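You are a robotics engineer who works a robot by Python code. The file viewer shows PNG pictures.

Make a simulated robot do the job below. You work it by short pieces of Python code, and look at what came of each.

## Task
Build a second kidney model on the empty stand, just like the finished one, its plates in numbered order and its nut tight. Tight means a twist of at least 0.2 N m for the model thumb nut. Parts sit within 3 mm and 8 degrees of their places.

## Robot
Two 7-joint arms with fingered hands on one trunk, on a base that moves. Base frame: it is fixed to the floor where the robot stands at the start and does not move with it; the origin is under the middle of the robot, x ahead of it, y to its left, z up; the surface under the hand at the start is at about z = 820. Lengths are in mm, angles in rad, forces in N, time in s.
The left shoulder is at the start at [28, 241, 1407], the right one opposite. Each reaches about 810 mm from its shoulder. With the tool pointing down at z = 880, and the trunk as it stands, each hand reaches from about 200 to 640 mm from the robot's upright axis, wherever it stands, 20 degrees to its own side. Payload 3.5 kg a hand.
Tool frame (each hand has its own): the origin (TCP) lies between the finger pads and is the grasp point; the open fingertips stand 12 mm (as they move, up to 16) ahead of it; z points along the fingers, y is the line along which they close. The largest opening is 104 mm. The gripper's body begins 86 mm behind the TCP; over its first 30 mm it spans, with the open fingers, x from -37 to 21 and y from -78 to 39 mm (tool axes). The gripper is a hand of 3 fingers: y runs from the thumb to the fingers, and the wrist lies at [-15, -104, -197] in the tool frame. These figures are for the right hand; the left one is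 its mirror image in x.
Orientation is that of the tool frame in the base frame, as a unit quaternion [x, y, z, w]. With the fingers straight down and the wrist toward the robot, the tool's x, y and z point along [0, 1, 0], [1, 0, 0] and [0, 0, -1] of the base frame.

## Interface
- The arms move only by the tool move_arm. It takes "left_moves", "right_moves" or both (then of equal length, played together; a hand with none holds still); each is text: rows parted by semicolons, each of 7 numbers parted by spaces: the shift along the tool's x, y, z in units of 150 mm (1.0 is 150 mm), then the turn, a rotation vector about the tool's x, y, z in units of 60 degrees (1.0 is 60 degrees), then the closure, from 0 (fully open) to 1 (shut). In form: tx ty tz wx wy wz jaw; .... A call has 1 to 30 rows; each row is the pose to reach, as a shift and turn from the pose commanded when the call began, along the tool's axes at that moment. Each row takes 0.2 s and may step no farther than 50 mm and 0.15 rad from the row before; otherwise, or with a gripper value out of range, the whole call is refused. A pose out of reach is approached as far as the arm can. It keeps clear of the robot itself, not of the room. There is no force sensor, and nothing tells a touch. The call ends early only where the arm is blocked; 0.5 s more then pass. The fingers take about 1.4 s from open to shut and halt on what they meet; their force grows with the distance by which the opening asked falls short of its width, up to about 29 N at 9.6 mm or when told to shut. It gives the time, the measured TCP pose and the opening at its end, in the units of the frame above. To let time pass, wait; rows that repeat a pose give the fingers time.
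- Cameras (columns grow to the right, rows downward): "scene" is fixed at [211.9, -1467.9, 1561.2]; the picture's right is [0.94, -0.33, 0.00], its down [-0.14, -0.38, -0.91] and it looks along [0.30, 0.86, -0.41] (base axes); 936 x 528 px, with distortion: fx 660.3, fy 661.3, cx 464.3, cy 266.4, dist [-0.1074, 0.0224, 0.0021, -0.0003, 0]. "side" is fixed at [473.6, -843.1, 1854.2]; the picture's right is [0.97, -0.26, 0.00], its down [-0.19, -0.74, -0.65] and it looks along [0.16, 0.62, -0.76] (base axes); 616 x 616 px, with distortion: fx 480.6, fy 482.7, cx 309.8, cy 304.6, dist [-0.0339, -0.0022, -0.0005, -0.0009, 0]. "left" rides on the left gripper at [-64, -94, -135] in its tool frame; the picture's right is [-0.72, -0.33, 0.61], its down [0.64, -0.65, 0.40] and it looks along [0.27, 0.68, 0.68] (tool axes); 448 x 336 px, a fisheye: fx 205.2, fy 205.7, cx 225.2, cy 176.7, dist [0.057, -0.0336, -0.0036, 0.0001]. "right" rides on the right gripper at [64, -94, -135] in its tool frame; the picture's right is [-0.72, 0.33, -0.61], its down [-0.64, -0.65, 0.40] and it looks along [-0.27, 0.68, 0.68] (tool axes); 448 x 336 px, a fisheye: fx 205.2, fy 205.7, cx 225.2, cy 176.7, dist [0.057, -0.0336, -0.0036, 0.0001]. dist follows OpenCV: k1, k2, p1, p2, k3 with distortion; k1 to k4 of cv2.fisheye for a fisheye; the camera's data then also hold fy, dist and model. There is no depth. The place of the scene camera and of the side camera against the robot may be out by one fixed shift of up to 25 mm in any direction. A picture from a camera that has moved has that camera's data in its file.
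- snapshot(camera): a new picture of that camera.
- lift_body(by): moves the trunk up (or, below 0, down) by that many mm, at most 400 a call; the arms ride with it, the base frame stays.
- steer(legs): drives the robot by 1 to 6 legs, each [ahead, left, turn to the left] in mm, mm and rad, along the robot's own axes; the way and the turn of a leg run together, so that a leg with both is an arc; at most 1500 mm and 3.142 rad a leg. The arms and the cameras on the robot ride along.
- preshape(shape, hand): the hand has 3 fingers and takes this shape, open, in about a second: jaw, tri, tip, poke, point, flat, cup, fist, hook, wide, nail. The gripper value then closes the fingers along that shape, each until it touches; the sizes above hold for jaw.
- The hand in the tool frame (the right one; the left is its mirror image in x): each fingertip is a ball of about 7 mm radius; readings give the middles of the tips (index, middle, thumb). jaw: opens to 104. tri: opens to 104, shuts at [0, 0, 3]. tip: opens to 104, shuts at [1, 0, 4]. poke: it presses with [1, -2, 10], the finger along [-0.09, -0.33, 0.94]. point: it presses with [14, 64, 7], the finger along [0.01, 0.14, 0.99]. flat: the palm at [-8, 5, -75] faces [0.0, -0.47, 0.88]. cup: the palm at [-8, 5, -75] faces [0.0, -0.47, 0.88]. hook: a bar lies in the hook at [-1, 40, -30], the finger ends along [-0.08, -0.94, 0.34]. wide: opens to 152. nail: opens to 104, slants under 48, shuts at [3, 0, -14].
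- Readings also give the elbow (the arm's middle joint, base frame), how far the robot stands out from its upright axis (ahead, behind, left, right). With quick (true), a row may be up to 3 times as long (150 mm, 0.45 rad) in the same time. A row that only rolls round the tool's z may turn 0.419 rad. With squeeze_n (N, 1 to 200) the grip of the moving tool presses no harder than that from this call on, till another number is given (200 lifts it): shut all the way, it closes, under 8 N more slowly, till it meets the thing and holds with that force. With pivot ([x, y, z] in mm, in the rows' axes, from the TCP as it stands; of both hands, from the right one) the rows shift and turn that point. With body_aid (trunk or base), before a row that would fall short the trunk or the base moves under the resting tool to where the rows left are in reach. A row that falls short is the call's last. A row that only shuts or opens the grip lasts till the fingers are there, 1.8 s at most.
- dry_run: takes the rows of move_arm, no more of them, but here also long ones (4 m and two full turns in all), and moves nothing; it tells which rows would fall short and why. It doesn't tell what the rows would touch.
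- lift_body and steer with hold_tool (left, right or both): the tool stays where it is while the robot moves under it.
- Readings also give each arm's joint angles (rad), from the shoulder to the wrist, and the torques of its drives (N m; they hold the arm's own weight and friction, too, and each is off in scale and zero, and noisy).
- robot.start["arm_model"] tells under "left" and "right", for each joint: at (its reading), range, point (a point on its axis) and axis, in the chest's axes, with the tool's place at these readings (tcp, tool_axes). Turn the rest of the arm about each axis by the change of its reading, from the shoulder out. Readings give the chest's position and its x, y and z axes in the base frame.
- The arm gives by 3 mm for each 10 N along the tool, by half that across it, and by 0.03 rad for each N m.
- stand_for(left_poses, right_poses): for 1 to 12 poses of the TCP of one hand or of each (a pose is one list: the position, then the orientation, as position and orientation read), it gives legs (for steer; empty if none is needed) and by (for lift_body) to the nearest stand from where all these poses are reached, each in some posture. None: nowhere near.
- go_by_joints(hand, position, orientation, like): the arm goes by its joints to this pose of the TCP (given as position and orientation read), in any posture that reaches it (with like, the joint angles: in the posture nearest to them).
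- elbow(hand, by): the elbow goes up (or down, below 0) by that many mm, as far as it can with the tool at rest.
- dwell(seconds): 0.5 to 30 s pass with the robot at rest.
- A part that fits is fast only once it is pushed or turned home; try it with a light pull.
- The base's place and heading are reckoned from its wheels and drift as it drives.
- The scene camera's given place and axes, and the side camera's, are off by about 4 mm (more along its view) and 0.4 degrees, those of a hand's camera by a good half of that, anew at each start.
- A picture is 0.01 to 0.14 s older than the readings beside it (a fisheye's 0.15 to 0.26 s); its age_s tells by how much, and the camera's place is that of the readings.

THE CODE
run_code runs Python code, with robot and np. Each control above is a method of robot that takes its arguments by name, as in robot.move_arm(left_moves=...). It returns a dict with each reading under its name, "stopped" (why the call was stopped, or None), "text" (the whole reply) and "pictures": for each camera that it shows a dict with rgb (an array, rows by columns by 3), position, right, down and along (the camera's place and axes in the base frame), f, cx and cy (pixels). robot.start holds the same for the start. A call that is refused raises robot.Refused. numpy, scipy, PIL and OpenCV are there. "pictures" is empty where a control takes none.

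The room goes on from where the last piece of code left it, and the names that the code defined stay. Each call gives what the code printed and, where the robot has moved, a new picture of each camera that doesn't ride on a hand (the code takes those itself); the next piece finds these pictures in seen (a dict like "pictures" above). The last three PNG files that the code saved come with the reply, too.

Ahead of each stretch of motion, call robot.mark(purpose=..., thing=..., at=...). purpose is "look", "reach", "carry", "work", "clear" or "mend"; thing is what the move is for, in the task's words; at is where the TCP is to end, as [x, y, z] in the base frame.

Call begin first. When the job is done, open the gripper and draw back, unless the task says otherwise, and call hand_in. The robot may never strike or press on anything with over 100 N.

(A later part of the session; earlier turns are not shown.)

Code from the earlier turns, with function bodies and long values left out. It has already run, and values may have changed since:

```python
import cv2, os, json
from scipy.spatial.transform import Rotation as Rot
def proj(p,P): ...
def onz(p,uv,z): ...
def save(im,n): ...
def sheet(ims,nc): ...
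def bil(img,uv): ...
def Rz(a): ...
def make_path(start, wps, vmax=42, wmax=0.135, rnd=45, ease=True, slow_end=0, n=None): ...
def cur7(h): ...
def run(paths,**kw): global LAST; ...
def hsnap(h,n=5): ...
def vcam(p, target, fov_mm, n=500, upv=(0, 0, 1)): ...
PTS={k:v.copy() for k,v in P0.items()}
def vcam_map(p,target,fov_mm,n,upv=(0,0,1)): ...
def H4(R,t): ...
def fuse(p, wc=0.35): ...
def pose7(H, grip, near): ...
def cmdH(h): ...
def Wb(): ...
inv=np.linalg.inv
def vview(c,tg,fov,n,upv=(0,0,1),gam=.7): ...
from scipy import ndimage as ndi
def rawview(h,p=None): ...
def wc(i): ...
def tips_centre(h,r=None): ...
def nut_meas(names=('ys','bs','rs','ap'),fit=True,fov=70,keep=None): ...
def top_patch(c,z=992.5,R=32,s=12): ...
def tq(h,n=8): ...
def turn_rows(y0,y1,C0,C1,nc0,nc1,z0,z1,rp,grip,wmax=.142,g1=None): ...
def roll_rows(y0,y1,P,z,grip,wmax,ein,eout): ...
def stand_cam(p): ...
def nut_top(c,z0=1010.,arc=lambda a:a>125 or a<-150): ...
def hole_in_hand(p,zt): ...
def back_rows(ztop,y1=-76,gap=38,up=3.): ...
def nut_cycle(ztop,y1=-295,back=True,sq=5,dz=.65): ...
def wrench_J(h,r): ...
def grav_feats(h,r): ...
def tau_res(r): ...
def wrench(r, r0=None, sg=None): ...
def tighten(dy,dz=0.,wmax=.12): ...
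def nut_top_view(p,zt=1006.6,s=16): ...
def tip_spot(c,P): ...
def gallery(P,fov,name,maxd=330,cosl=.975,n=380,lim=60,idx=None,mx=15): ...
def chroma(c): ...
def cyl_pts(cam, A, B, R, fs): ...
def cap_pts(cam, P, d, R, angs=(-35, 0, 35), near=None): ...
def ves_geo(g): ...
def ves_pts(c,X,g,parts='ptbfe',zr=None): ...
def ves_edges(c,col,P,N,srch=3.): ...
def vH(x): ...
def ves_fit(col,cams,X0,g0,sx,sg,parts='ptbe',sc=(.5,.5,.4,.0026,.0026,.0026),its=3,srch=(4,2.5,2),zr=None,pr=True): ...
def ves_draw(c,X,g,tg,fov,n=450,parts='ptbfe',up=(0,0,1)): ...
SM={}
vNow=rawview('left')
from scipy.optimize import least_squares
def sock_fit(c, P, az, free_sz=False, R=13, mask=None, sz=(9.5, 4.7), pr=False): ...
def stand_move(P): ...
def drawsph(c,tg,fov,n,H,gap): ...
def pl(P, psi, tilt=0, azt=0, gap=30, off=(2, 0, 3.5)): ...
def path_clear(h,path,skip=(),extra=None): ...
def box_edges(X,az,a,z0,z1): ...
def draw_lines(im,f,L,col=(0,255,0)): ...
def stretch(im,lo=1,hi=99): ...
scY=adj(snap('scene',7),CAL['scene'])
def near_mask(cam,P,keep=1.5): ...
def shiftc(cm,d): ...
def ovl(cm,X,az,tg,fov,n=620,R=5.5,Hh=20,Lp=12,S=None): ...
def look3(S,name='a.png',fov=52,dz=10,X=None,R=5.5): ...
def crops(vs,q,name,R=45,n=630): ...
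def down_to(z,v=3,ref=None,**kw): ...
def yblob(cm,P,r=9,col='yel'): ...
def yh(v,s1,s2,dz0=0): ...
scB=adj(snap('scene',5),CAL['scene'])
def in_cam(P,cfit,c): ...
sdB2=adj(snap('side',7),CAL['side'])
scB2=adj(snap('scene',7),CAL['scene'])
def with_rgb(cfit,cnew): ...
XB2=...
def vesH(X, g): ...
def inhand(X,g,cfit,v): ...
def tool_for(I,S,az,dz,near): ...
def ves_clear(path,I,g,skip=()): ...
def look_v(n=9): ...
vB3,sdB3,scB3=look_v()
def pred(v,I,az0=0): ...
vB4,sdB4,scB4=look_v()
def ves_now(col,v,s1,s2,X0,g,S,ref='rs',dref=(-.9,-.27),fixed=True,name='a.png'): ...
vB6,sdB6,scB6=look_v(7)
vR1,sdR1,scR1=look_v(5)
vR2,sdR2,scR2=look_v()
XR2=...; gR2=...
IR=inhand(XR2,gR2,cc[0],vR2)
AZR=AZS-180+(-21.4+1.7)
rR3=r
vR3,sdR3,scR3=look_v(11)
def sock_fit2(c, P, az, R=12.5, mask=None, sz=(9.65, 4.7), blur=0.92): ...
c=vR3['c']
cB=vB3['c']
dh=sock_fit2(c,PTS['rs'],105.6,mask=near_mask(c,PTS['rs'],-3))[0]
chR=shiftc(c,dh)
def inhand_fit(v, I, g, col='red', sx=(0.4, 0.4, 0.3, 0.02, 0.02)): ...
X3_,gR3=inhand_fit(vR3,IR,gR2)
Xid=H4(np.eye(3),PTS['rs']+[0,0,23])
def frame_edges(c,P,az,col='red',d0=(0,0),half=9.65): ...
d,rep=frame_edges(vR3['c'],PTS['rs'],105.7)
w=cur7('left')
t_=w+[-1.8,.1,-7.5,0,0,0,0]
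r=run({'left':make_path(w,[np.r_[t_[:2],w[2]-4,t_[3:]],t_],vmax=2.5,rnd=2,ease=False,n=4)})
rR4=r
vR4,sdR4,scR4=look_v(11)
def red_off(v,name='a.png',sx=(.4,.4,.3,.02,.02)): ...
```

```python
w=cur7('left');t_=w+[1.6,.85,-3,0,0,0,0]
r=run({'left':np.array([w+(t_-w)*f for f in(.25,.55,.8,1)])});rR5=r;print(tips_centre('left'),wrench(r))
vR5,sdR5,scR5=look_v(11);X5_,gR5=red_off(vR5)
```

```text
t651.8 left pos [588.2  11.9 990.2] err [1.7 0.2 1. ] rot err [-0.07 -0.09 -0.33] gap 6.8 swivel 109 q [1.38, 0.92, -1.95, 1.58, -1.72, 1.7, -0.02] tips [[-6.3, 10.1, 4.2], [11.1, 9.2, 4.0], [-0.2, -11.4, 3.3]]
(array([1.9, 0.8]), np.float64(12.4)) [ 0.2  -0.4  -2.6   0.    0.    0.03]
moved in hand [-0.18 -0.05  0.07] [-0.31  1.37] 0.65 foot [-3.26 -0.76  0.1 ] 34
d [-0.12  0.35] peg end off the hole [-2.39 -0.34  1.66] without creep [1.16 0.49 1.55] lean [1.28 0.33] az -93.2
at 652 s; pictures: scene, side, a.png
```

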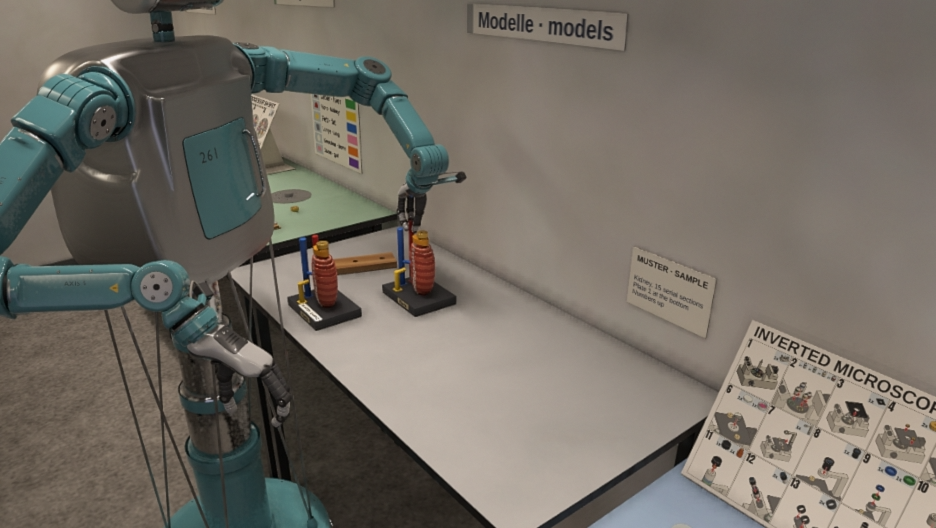

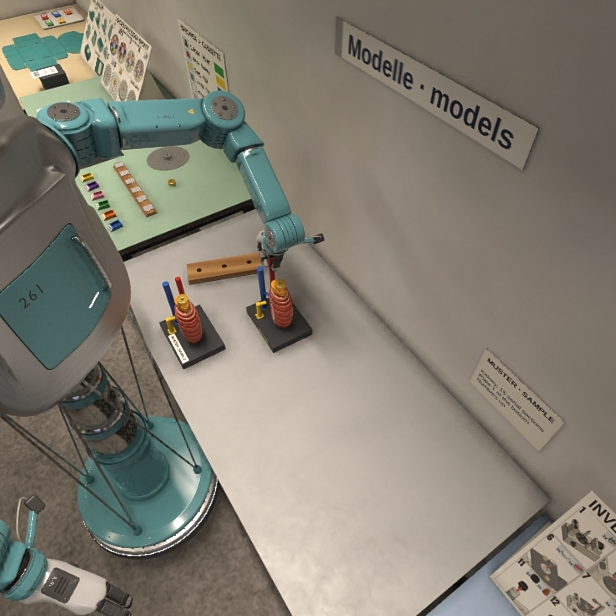

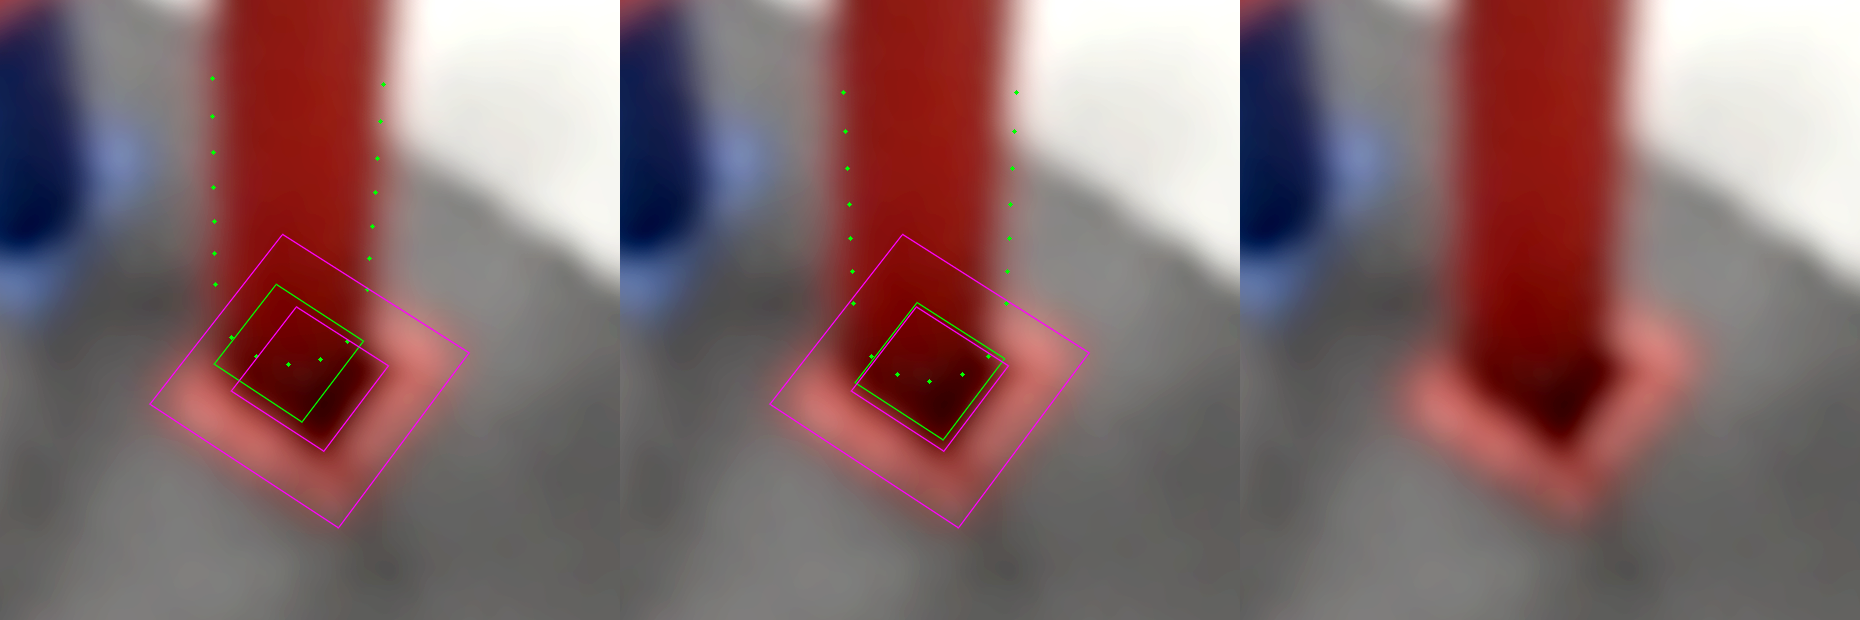

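```python
for nm,v in(('2',vR2),('3',vR3),('4',vR4),('5',vR5)):
    print(nm,end=' ');X,g=inhand_fit(v,IR,gR2,sx=(1,1,3,.03,.03))
q=proj(vR3['c'],PTS['rs']+[0,0,95]).astype(int)
crops([vR2,vR3,vR4,vR5,vR1,vB3],q,'a.png',R=55,n=620)
save(sheet([stretch(vview(cm,PTS['rs']+[-12,0,145],90,600)) for cm in(scR3,scR4,scR5,sdR3,sdR4,sdR5)],3),'b.png')
for r_ in(rR3,rR4,rR5): print(r_['time_s'],wrench(r_),r_['left_finger_gap'])
```

```text
2 moved in hand [-0.1   0.02  0.06] [-0.08 -0.02] 0.24 foot [-0.06 -0.16  0.06] 37
3 moved in hand [ 0.31 -0.29 -0.1 ] [0.04 0.07] 0.1 foot [ 0.16 -0.19 -0.1 ] 34
4 moved in hand [ 0.16 -0.38  0.94] [-0.13  0.43] 0.74 foot [-0.81 -0.67  0.94] 33
5 moved in hand [ 0.15 -0.4   1.63] [-0.43  1.15] 1.37 foot [-2.44 -1.37  1.65] 33
649.4 [ 0.23 -0.01 -0.08  0.   -0.    0.08] 5.9
650.5 [ 0.34 -0.09 -0.02  0.02 -0.    0.06] 5.8
651.8 [ 0.2  -0.4  -2.6   0.    0.    0.03] 6.8
at 652 s; pictures: a.png, b.png
```

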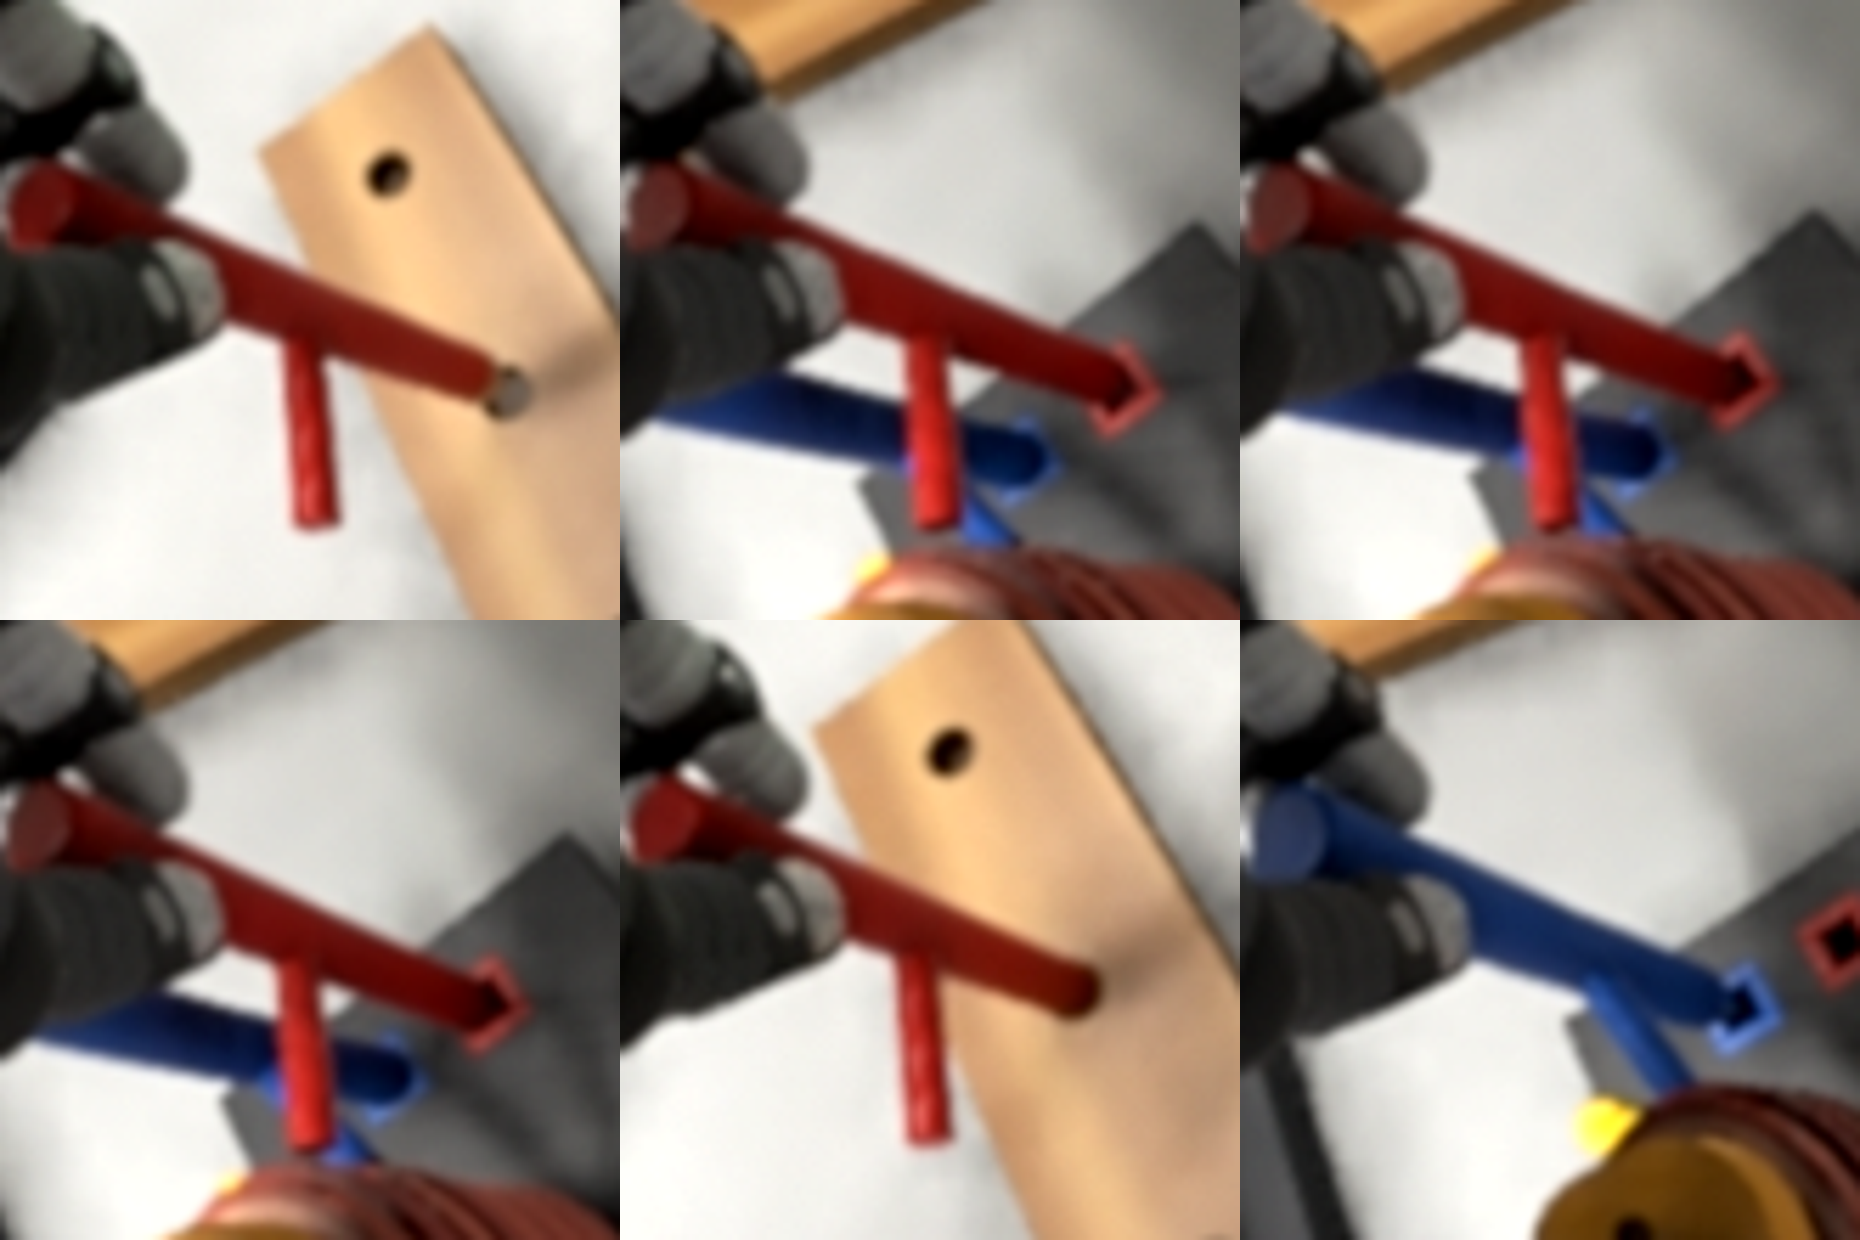

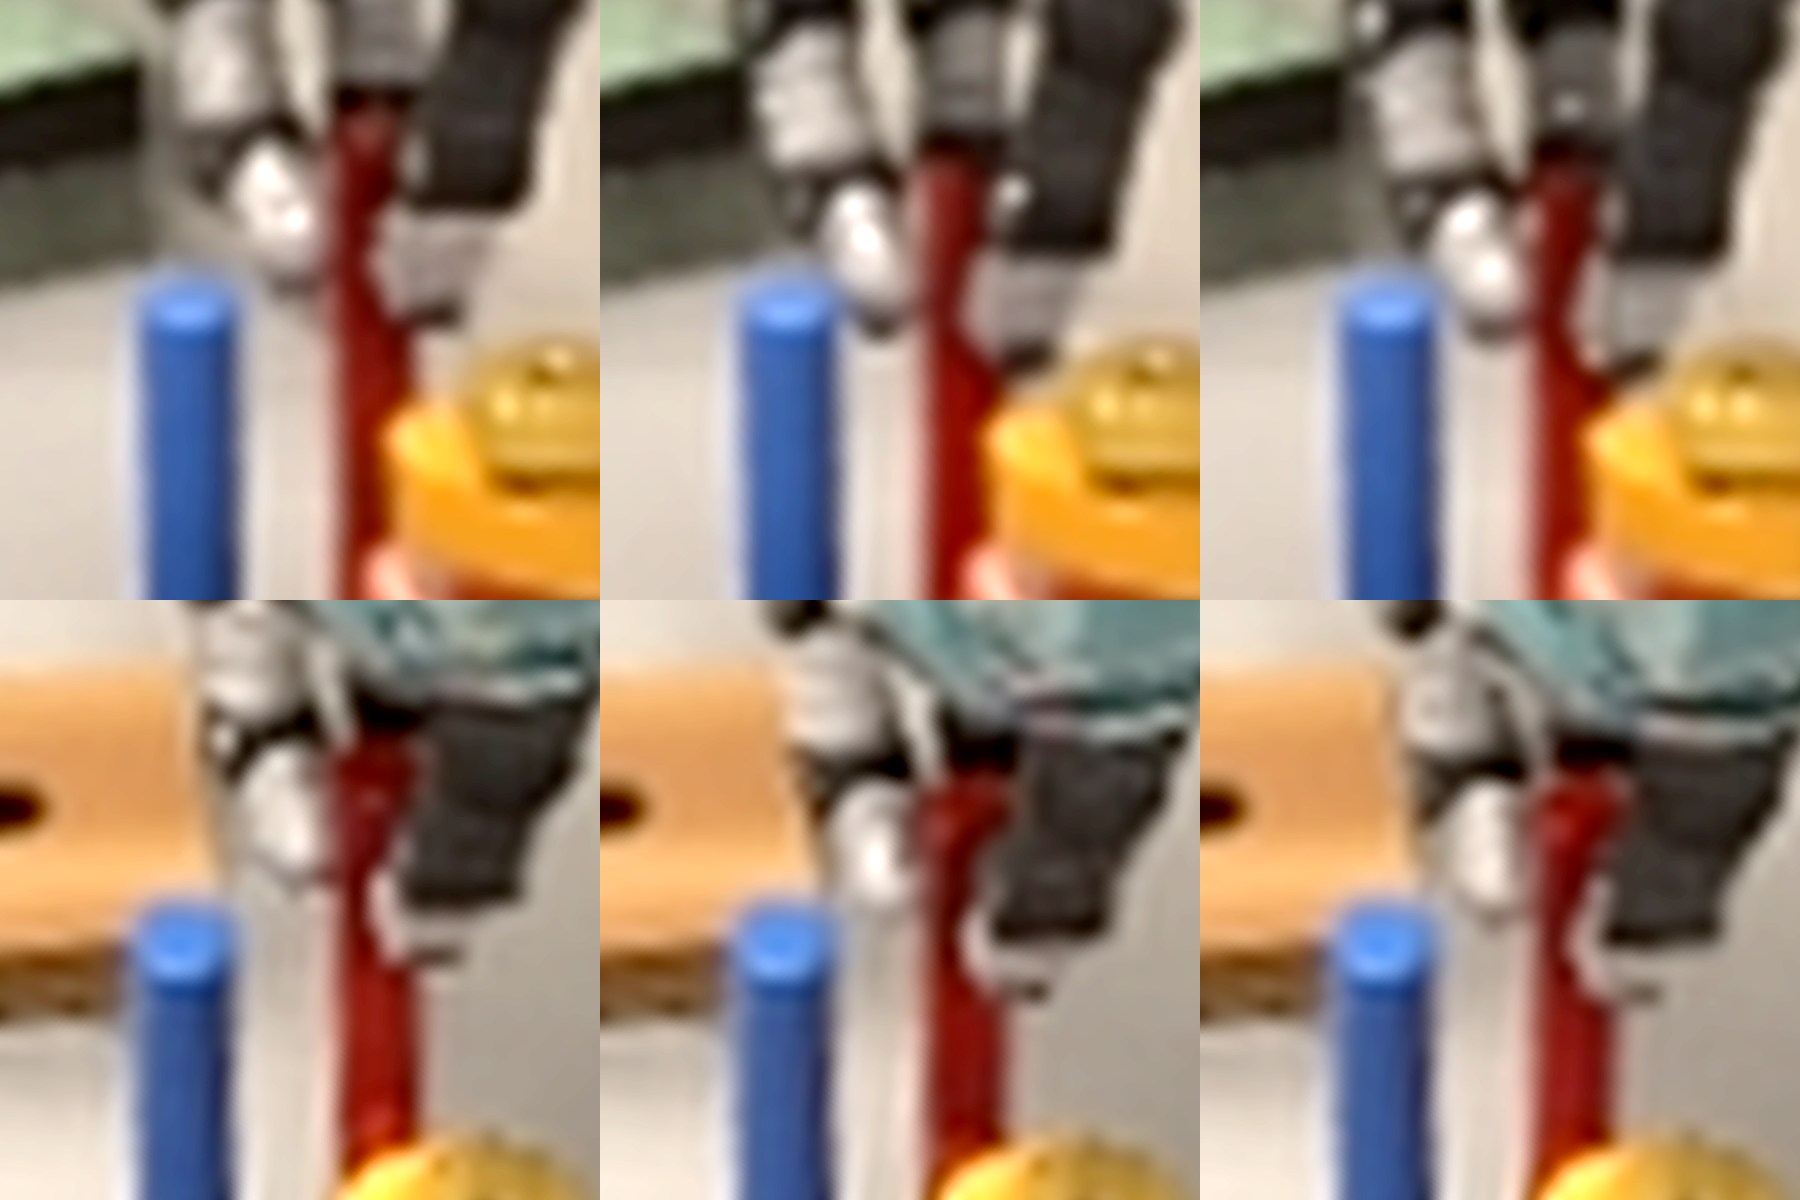

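```python
def top_z(cm,xy,R,col,z0):
    a=np.array(xy)-np.array(cm['position'][:2]);a/=np.linalg.norm(a);zs=np.arange(z0-9,z0+9,.25);im=cm['rgb'].astype(np.float32);F=im[...,0]-(im[...,1]+im[...,2])/2 if col=='red' else im[...,2]-(im[...,0]+im[...,1])/2
    pr=np.mean([bil(F,proj(cm,np.c_[np.tile(np.array(xy)+a*(R-.4)+np.array([a[1],-a[0]])*t,(len(zs),1)),zs])) for t in(-1.5,0,1.5)],0);hi,lo=pr[:14].mean(),pr[-8:].mean();f=np.clip((pr-lo)/(hi-lo),0,1);return round(zs[0]+(f.sum()-.5)*.25,1)
for nm,s2,s1,xy,z0 in(('3',scR3,sdR3,(593.3,1.5),1016),('4',scR4,sdR4,(591.5,1.3),1009),('5',scR5,sdR5,(593.5,2.3),1009)):
    print(nm,'red',top_z(s2,xy,6,'red',z0),top_z(s1,xy,6,'red',z0),'blue',top_z(s2,PTS['bs'][:2],6.9,'blue',993),top_z(s1,PTS['bs'][:2],6.9,'blue',993))
print('sample red',top_z(scR5,SM['red'][:2,3],6,'red',993),top_z(sdR5,SM['red'][:2,3],6,'red',993),'blue',top_z(scR5,SM['blue'][:2,3],6.9,'blue',993),top_z(sdR5,SM['blue'][:2,3],6.9,'blue',993))
def diffv(a,b,P,fov=44,n=450):
    d=vcam(a,P,fov,n).astype(float)-vcam(b,P,fov,n).astype(float)*np.median(a['rgb'].astype(float)/np.maximum(b['rgb'],1));im=np.clip(128+d*3.5,0,255).astype(np.uint8);f,_=vcam_map(a,P,fov,n)
    for z in(0,-4,-8,-12,-16,-20):
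        x=f(P+[0,0,8+z]);cv2.line(im,(int(x[0])+75,int(x[1])),(int(x[0])+100,int(x[1])),(0,255,0),1);cv2.putText(im,str(z),(int(x[0])+104,int(x[1])+4),0,.45,(0,255,0),1)
    return im
Pr=XR2[:3,3]+[1.2,.2,-8+.9];Pb=XB2[:3,3]+[1.2,.2,-8+.9]
save(sheet([diffv(scR2,scR5,Pr),diffv(sdR2,sdR5,Pr),diffv(scB2,scR5,Pb),diffv(sdB2,sdR5,Pb),diffv(scY,scB,PTS['ys']+[0,0,22-8])],3),'a.png')
```

```text
3 red 1017.3 1016.8 blue 995.9 993.8
4 red 1008.9 1010.1 blue 995.9 993.9
5 red 1007.2 1008.9 blue 995.9 993.9
sample red 996.0 993.8 blue 996.8 993.7
at 652 s; pictures: a.png
```

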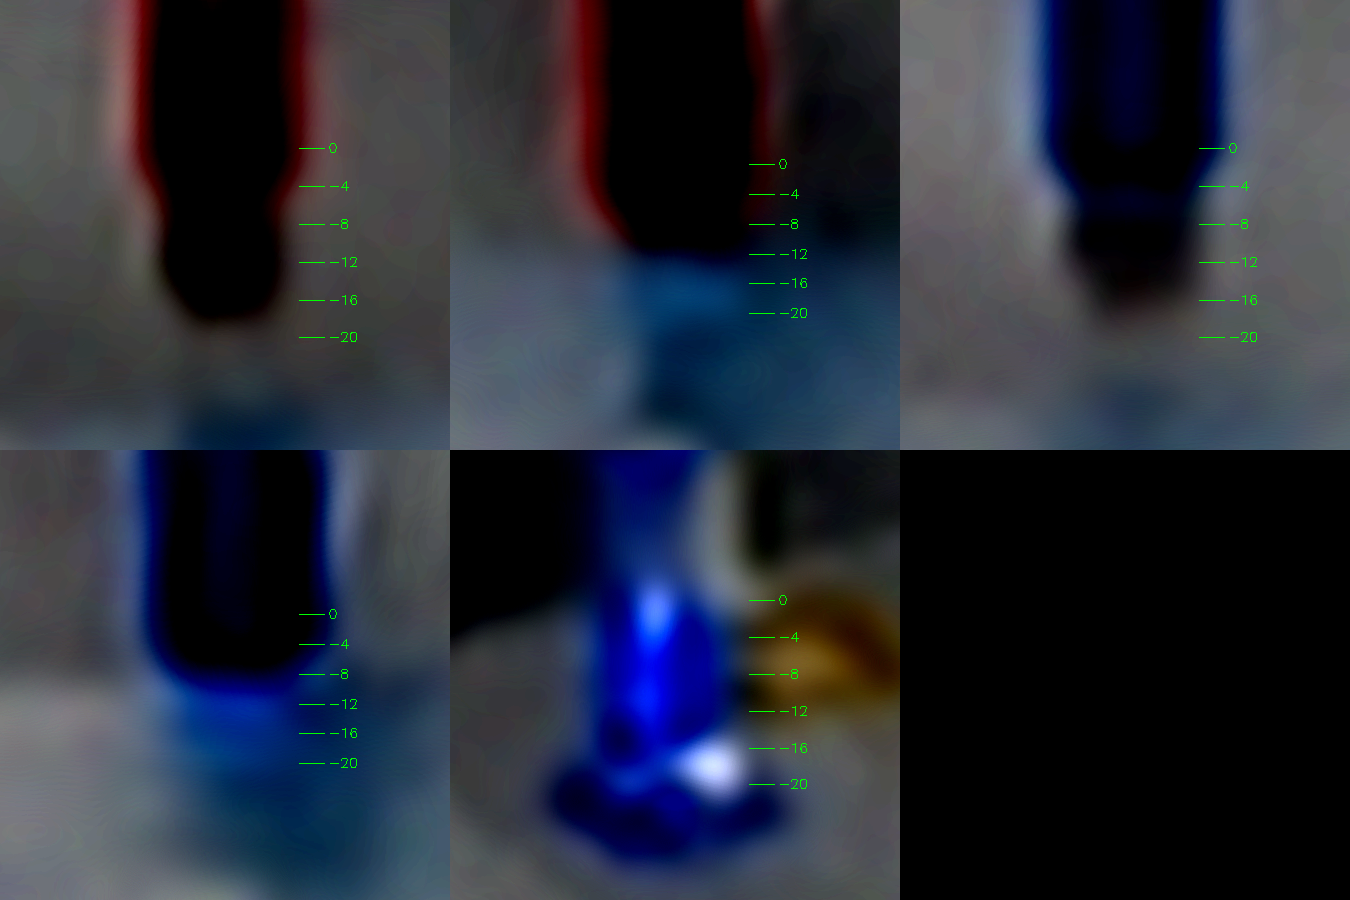

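```python
w=cur7('left');robot.mark(purpose='mend',thing='red vessel',at=[w[0],w[1],w[2]+5.])
r=run({'left':np.array([w+[0,0,z,0,0,0,0] for z in(2,4,5.5)])});rR6=r;print(tips_centre('left'),wrench(r))
vR6,sdR6,scR6=look_v(11);X6_,gR6=red_off(vR6,sx=(.6,.6,1,.025,.025))
print('top',top_z(scR6,(593.5,2.3),6,'red',1012),top_z(sdR6,(593.5,2.3),6,'red',1012))
```

```text
t652.8 left pos [587.   11.2 994.4] err [ 0.5 -0.5 -0.3] rot err [-0.07 -0.09 -0.33] gap 5.9 swivel 108 q [1.39, 0.92, -1.94, 1.6, -1.72, 1.7, -0.01] tips [[-6.3, 10.1, 4.2], [10.9, 9.9, 4.3], [0.7, -10.5, 2.8]]
(array([2.2, 1.5]), np.float64(12.1)) [-0.08  0.32  0.76 -0.    0.01  0.01]
moved in hand [-0.21 -0.29  0.25] [ 1.57 -0.31] -2.19 foot [0.49 3.25 0.3 ] 34
d [-0.72  0.12] peg end off the hole [1.54 3.62 6.92] without creep [0.99 0.04 6.62] lean [-0.42 -1.55] az -96.1
top 1013.4 1012.8
at 653 s; pictures: scene, side, a.png
```

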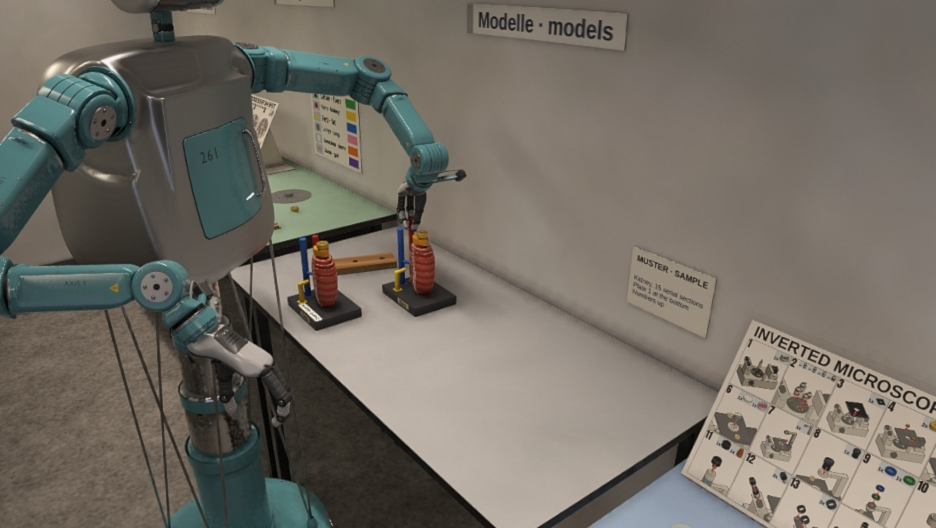

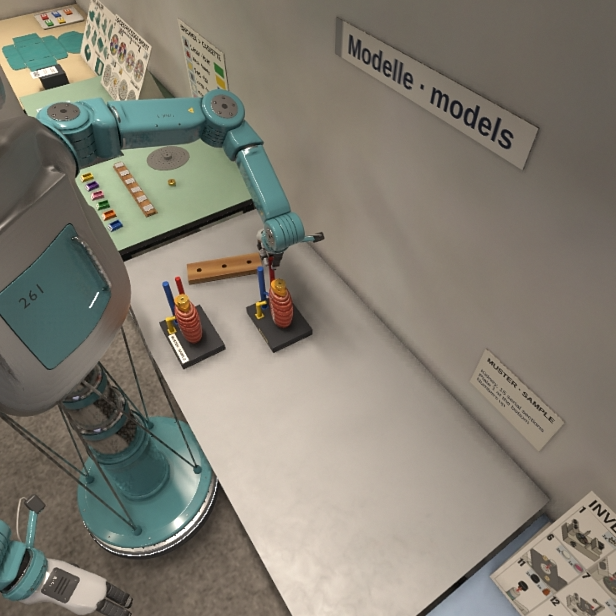

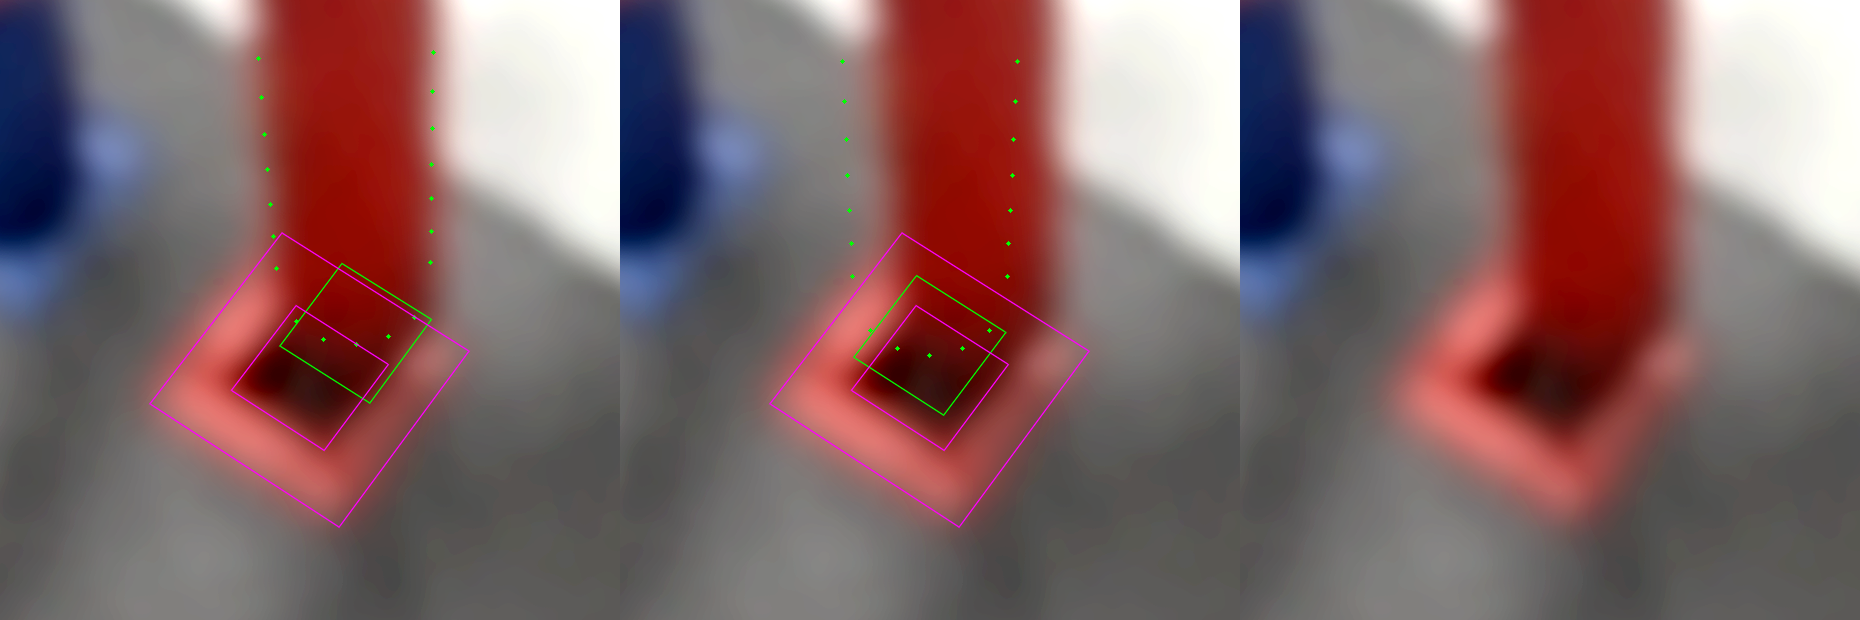

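```python
def retarget(X,g,dz,S=PTS['rs'],az=AZR):
    D=H4(Rz(np.radians(az)),S+[0,0,dz])@inv(vesH(X,g));return pose7(inv(Wb())@D@Wb()@cmdH('left'),1,cur7('left')[3])
w=cur7('left');t_=retarget(X6_,gR6,X6_[2,3]-PTS['rs'][2]-1.2);print(w.round(2),t_.round(2))
robot.mark(purpose='carry',thing='red vessel',at=[t_[0],t_[1],977.])
r=run({'left':np.array([w+(t_-w)*f for f in(.2,.5,.8,1)])});rR7=r;print(tips_centre('left'),wrench(r))
vR7,sdR7,scR7=look_v(11);X7_,gR7=red_off(vR7,sx=(.6,.6,1,.025,.025))
print('top',top_z(scR7,(593.2,1.8),6,'red',1012),top_z(sdR7,(593.2,1.8),6,'red',1012))
```

```text
[ 586.53   11.72  994.71 -255.29    1.29   -1.4     1.  ] [ 585.99   12.02  993.52 -252.95    2.07    0.      1.  ]
t653.7 left pos [586.5  11.4 993.9] err [ 0.5 -0.6  0.4] rot err [ 0.33 -0.17 -0.26] gap 4.3 swivel 108 q [1.38, 0.94, -1.93, 1.58, -1.7, 1.69, -0.01] tips [[-6.3, 10.1, 4.2], [10.9, 9.9, 4.3], [-0.5, -11.0, 2.9]]
(array([2.2, 1.1]), np.float64(12.4)) [ 0.12  0.04  0.01 -0.01  0.02  0.07]
moved in hand [-0.3  -0.19  0.92] [1.71 0.16] 0.19 foot [-0.65  3.66  0.89] 34
d [-0.49 -1.24] peg end off the hole [-1.21  2.42  5.97] without creep [-0.52 -1.6   5.08] lean [ 0.43 -0.32] az -91.3
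top 1009.5 1011.9
at 654 s; pictures: scene, side, a.png
```

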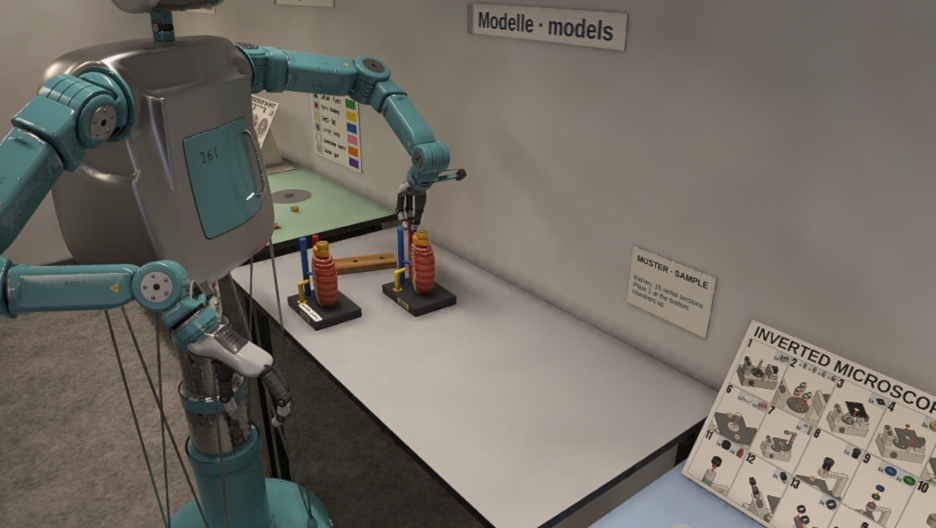

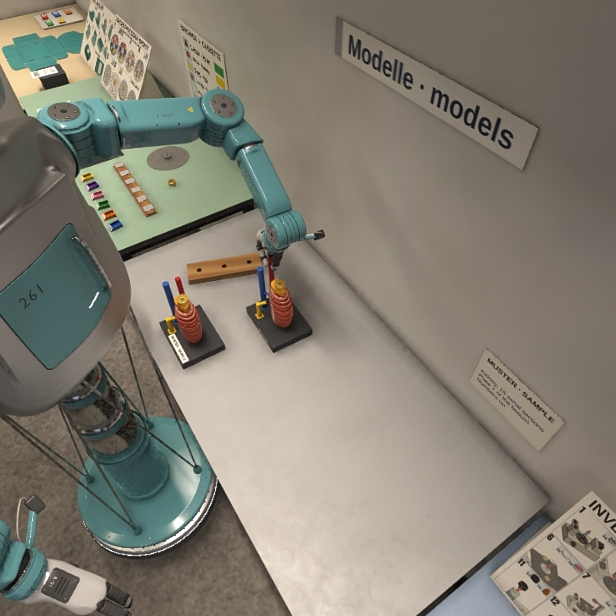

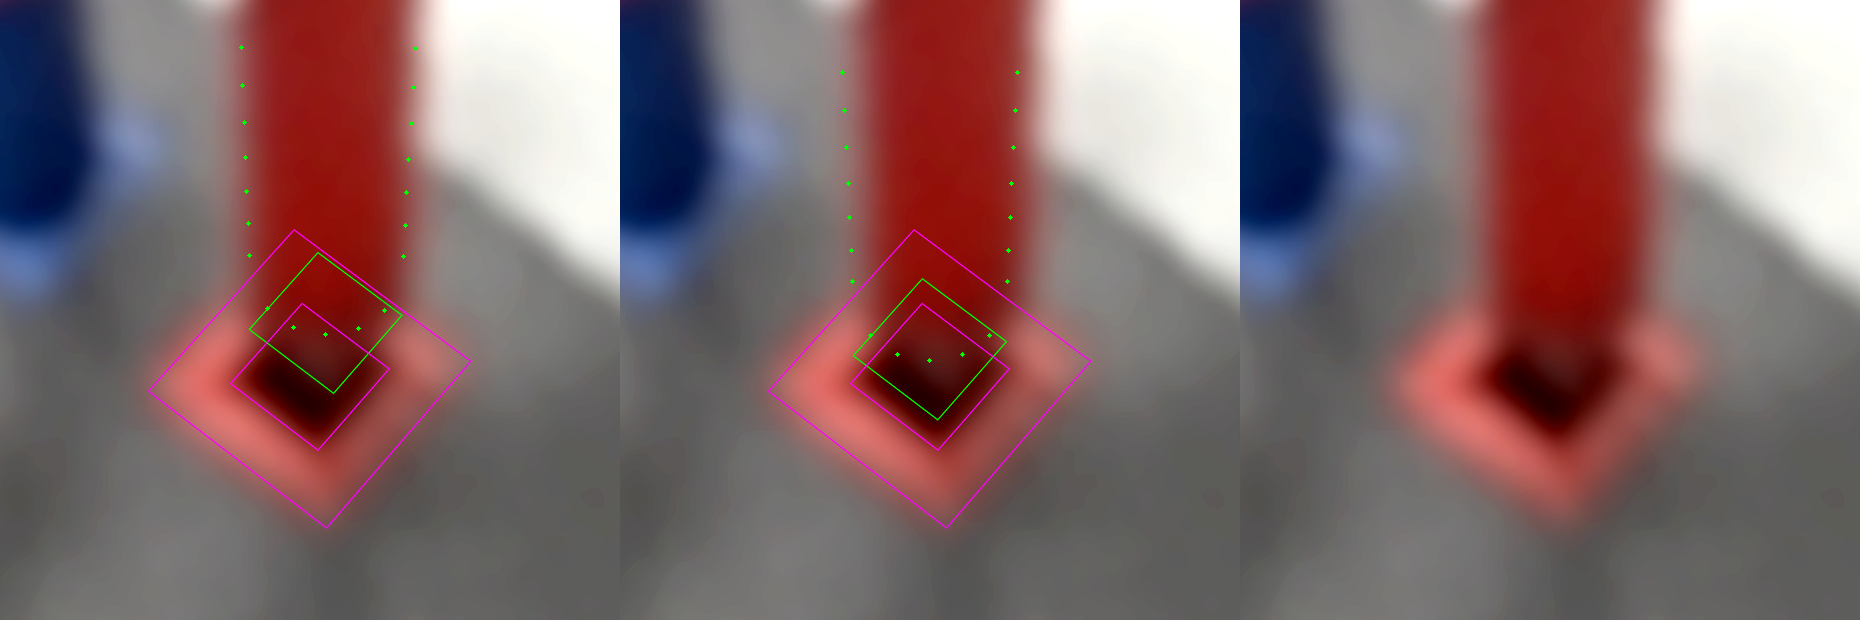

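```python
w=cur7('left');t_=w+[1.05,-2.2,-.6,-1.0,0,0,0]
r=run({'left':np.array([w+(t_-w)*f for f in(.3,.7,1)])});rR8=r;print(tips_centre('left'),wrench(r))
vR8,sdR8,scR8=look_v(11);X8_,gR8=red_off(vR8,sx=(.6,.6,1,.025,.025))
print('top',top_z(scR8,(593.2,1.0),6,'red',1011),top_z(sdR8,(593.2,1.0),6,'red',1011))
```

```text
t654.6 left pos [587.5   8.5 993. ] err [ 0.5 -1.3  0.1] rot err [ 0.08 -0.1   0.05] gap 5.8 swivel 108 q [1.38, 0.93, -1.93, 1.58, -1.7, 1.69, -0.02] tips [[-6.3, 10.1, 4.2], [10.9, 9.9, 4.3], [-0.5, -11.0, 2.9]]
(array([2.2, 1.1]), np.float64(12.4)) [-0.11 -0.14  0.66  0.01  0.    0.01]
moved in hand [0.03 0.13 0.72] [-0.54  0.3 ] -0.12 foot [-0.64 -1.1   0.76] 34
d [ 0.15 -0.83] peg end off the hole [-1.17 -5.5   5.39] without creep [-0.46 -4.29  4.62] lean [0.61 2.01] az -92.4
top 1009.4 1010.8
at 655 s; pictures: scene, side, a.png
```

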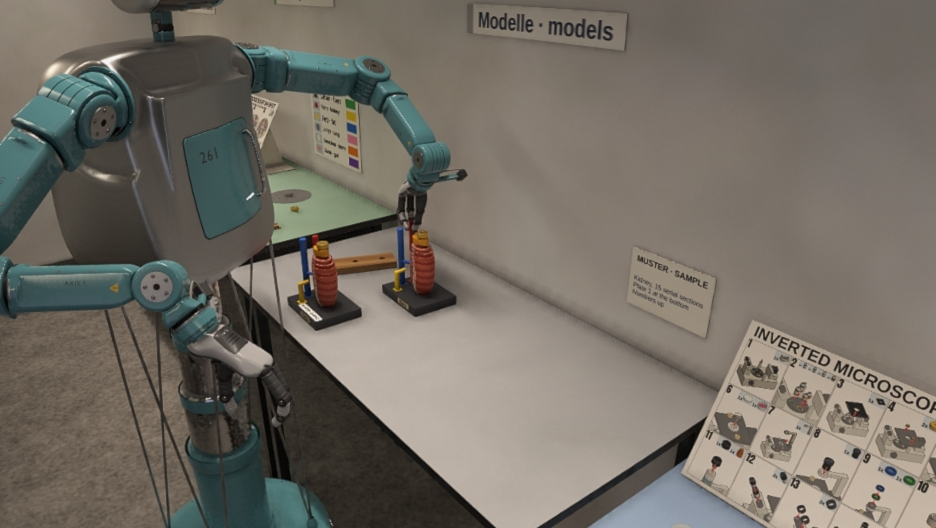

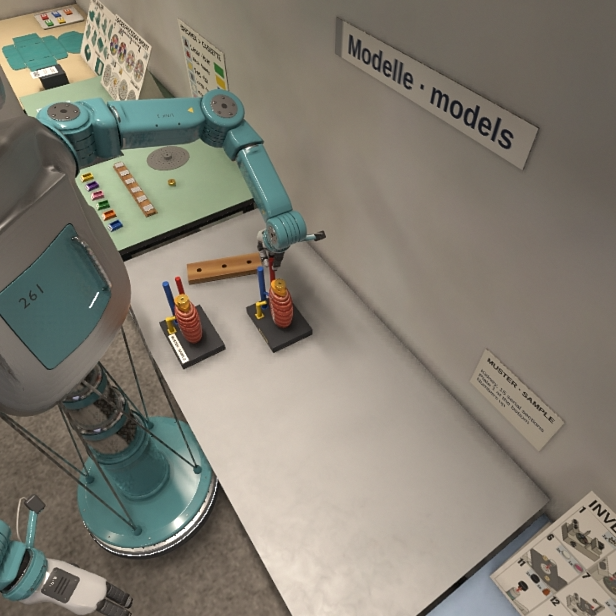

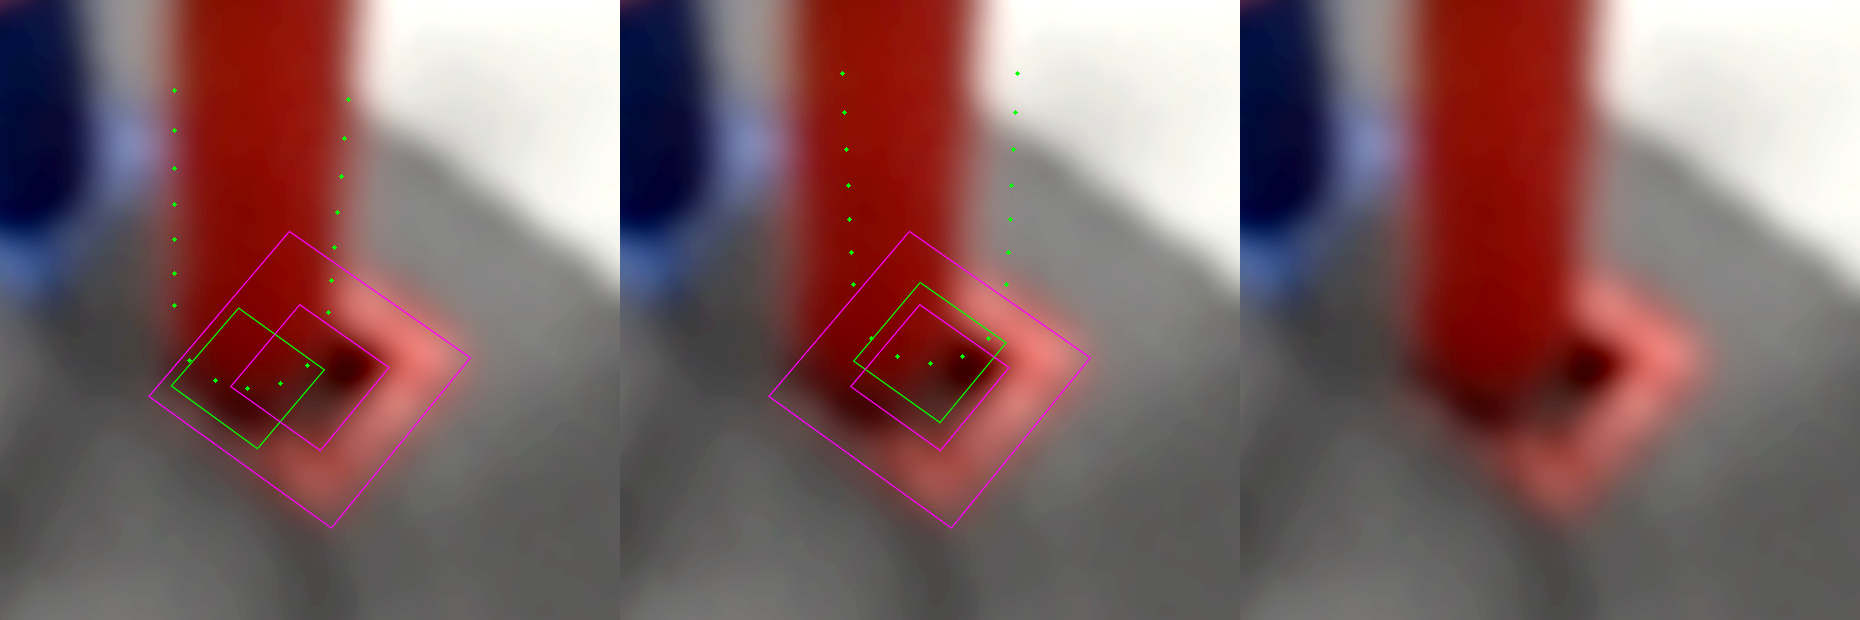

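```python
for k in range(3):
    r=robot.dwell(seconds=[1.0,.65,.5][k]);LAST=r;v=rawview('left',fuse(hsnap('left',5)));print(r['time_s'],r['left_fingertips']);X9_,gR9=red_off(v,sx=(.6,.6,1,.025,.025))
vR9=v
```

```text
655.6 [[-6.3, 10.1, 4.2], [10.9, 9.9, 4.3], [-0.5, -11.0, 2.9]]
moved in hand [-0.16 -0.06  0.31] [0.14 0.24] 0.23 foot [-0.7   0.27  0.31] 33
d [-0.41 -0.1 ] peg end off the hole [-0.78 -4.6   4.92] without creep [-0.03 -4.89  4.62] lean [0.61 1.29] az -92.1
656.3 [[-6.3, 10.1, 4.2], [10.9, 9.9, 4.3], [-0.5, -11.0, 2.9]]
moved in hand [-0.34 -0.19  0.49] [0.27 0.12] 0.65 foot [-0.59  0.41  0.48] 33
d [-0.46 -0.05] peg end off the hole [-0.6  -4.44  5.1 ] without creep [ 0.02 -4.91  4.62] lean [0.48 1.17] az -91.7
656.8 [[-6.3, 10.1, 4.2], [10.9, 9.9, 4.3], [-0.5, -11.0, 2.9]]
moved in hand [-0.17 -0.1   0.5 ] [0.15 0.19] 0.48 foot [-0.59  0.22  0.5 ] 33
d [-0.38 -0.07] peg end off the hole [-0.69 -4.67  5.11] without creep [-0.06 -4.92  4.62] lean [0.55 1.29] az -91.9
at 657 s; pictures: scene, side, a.png
```

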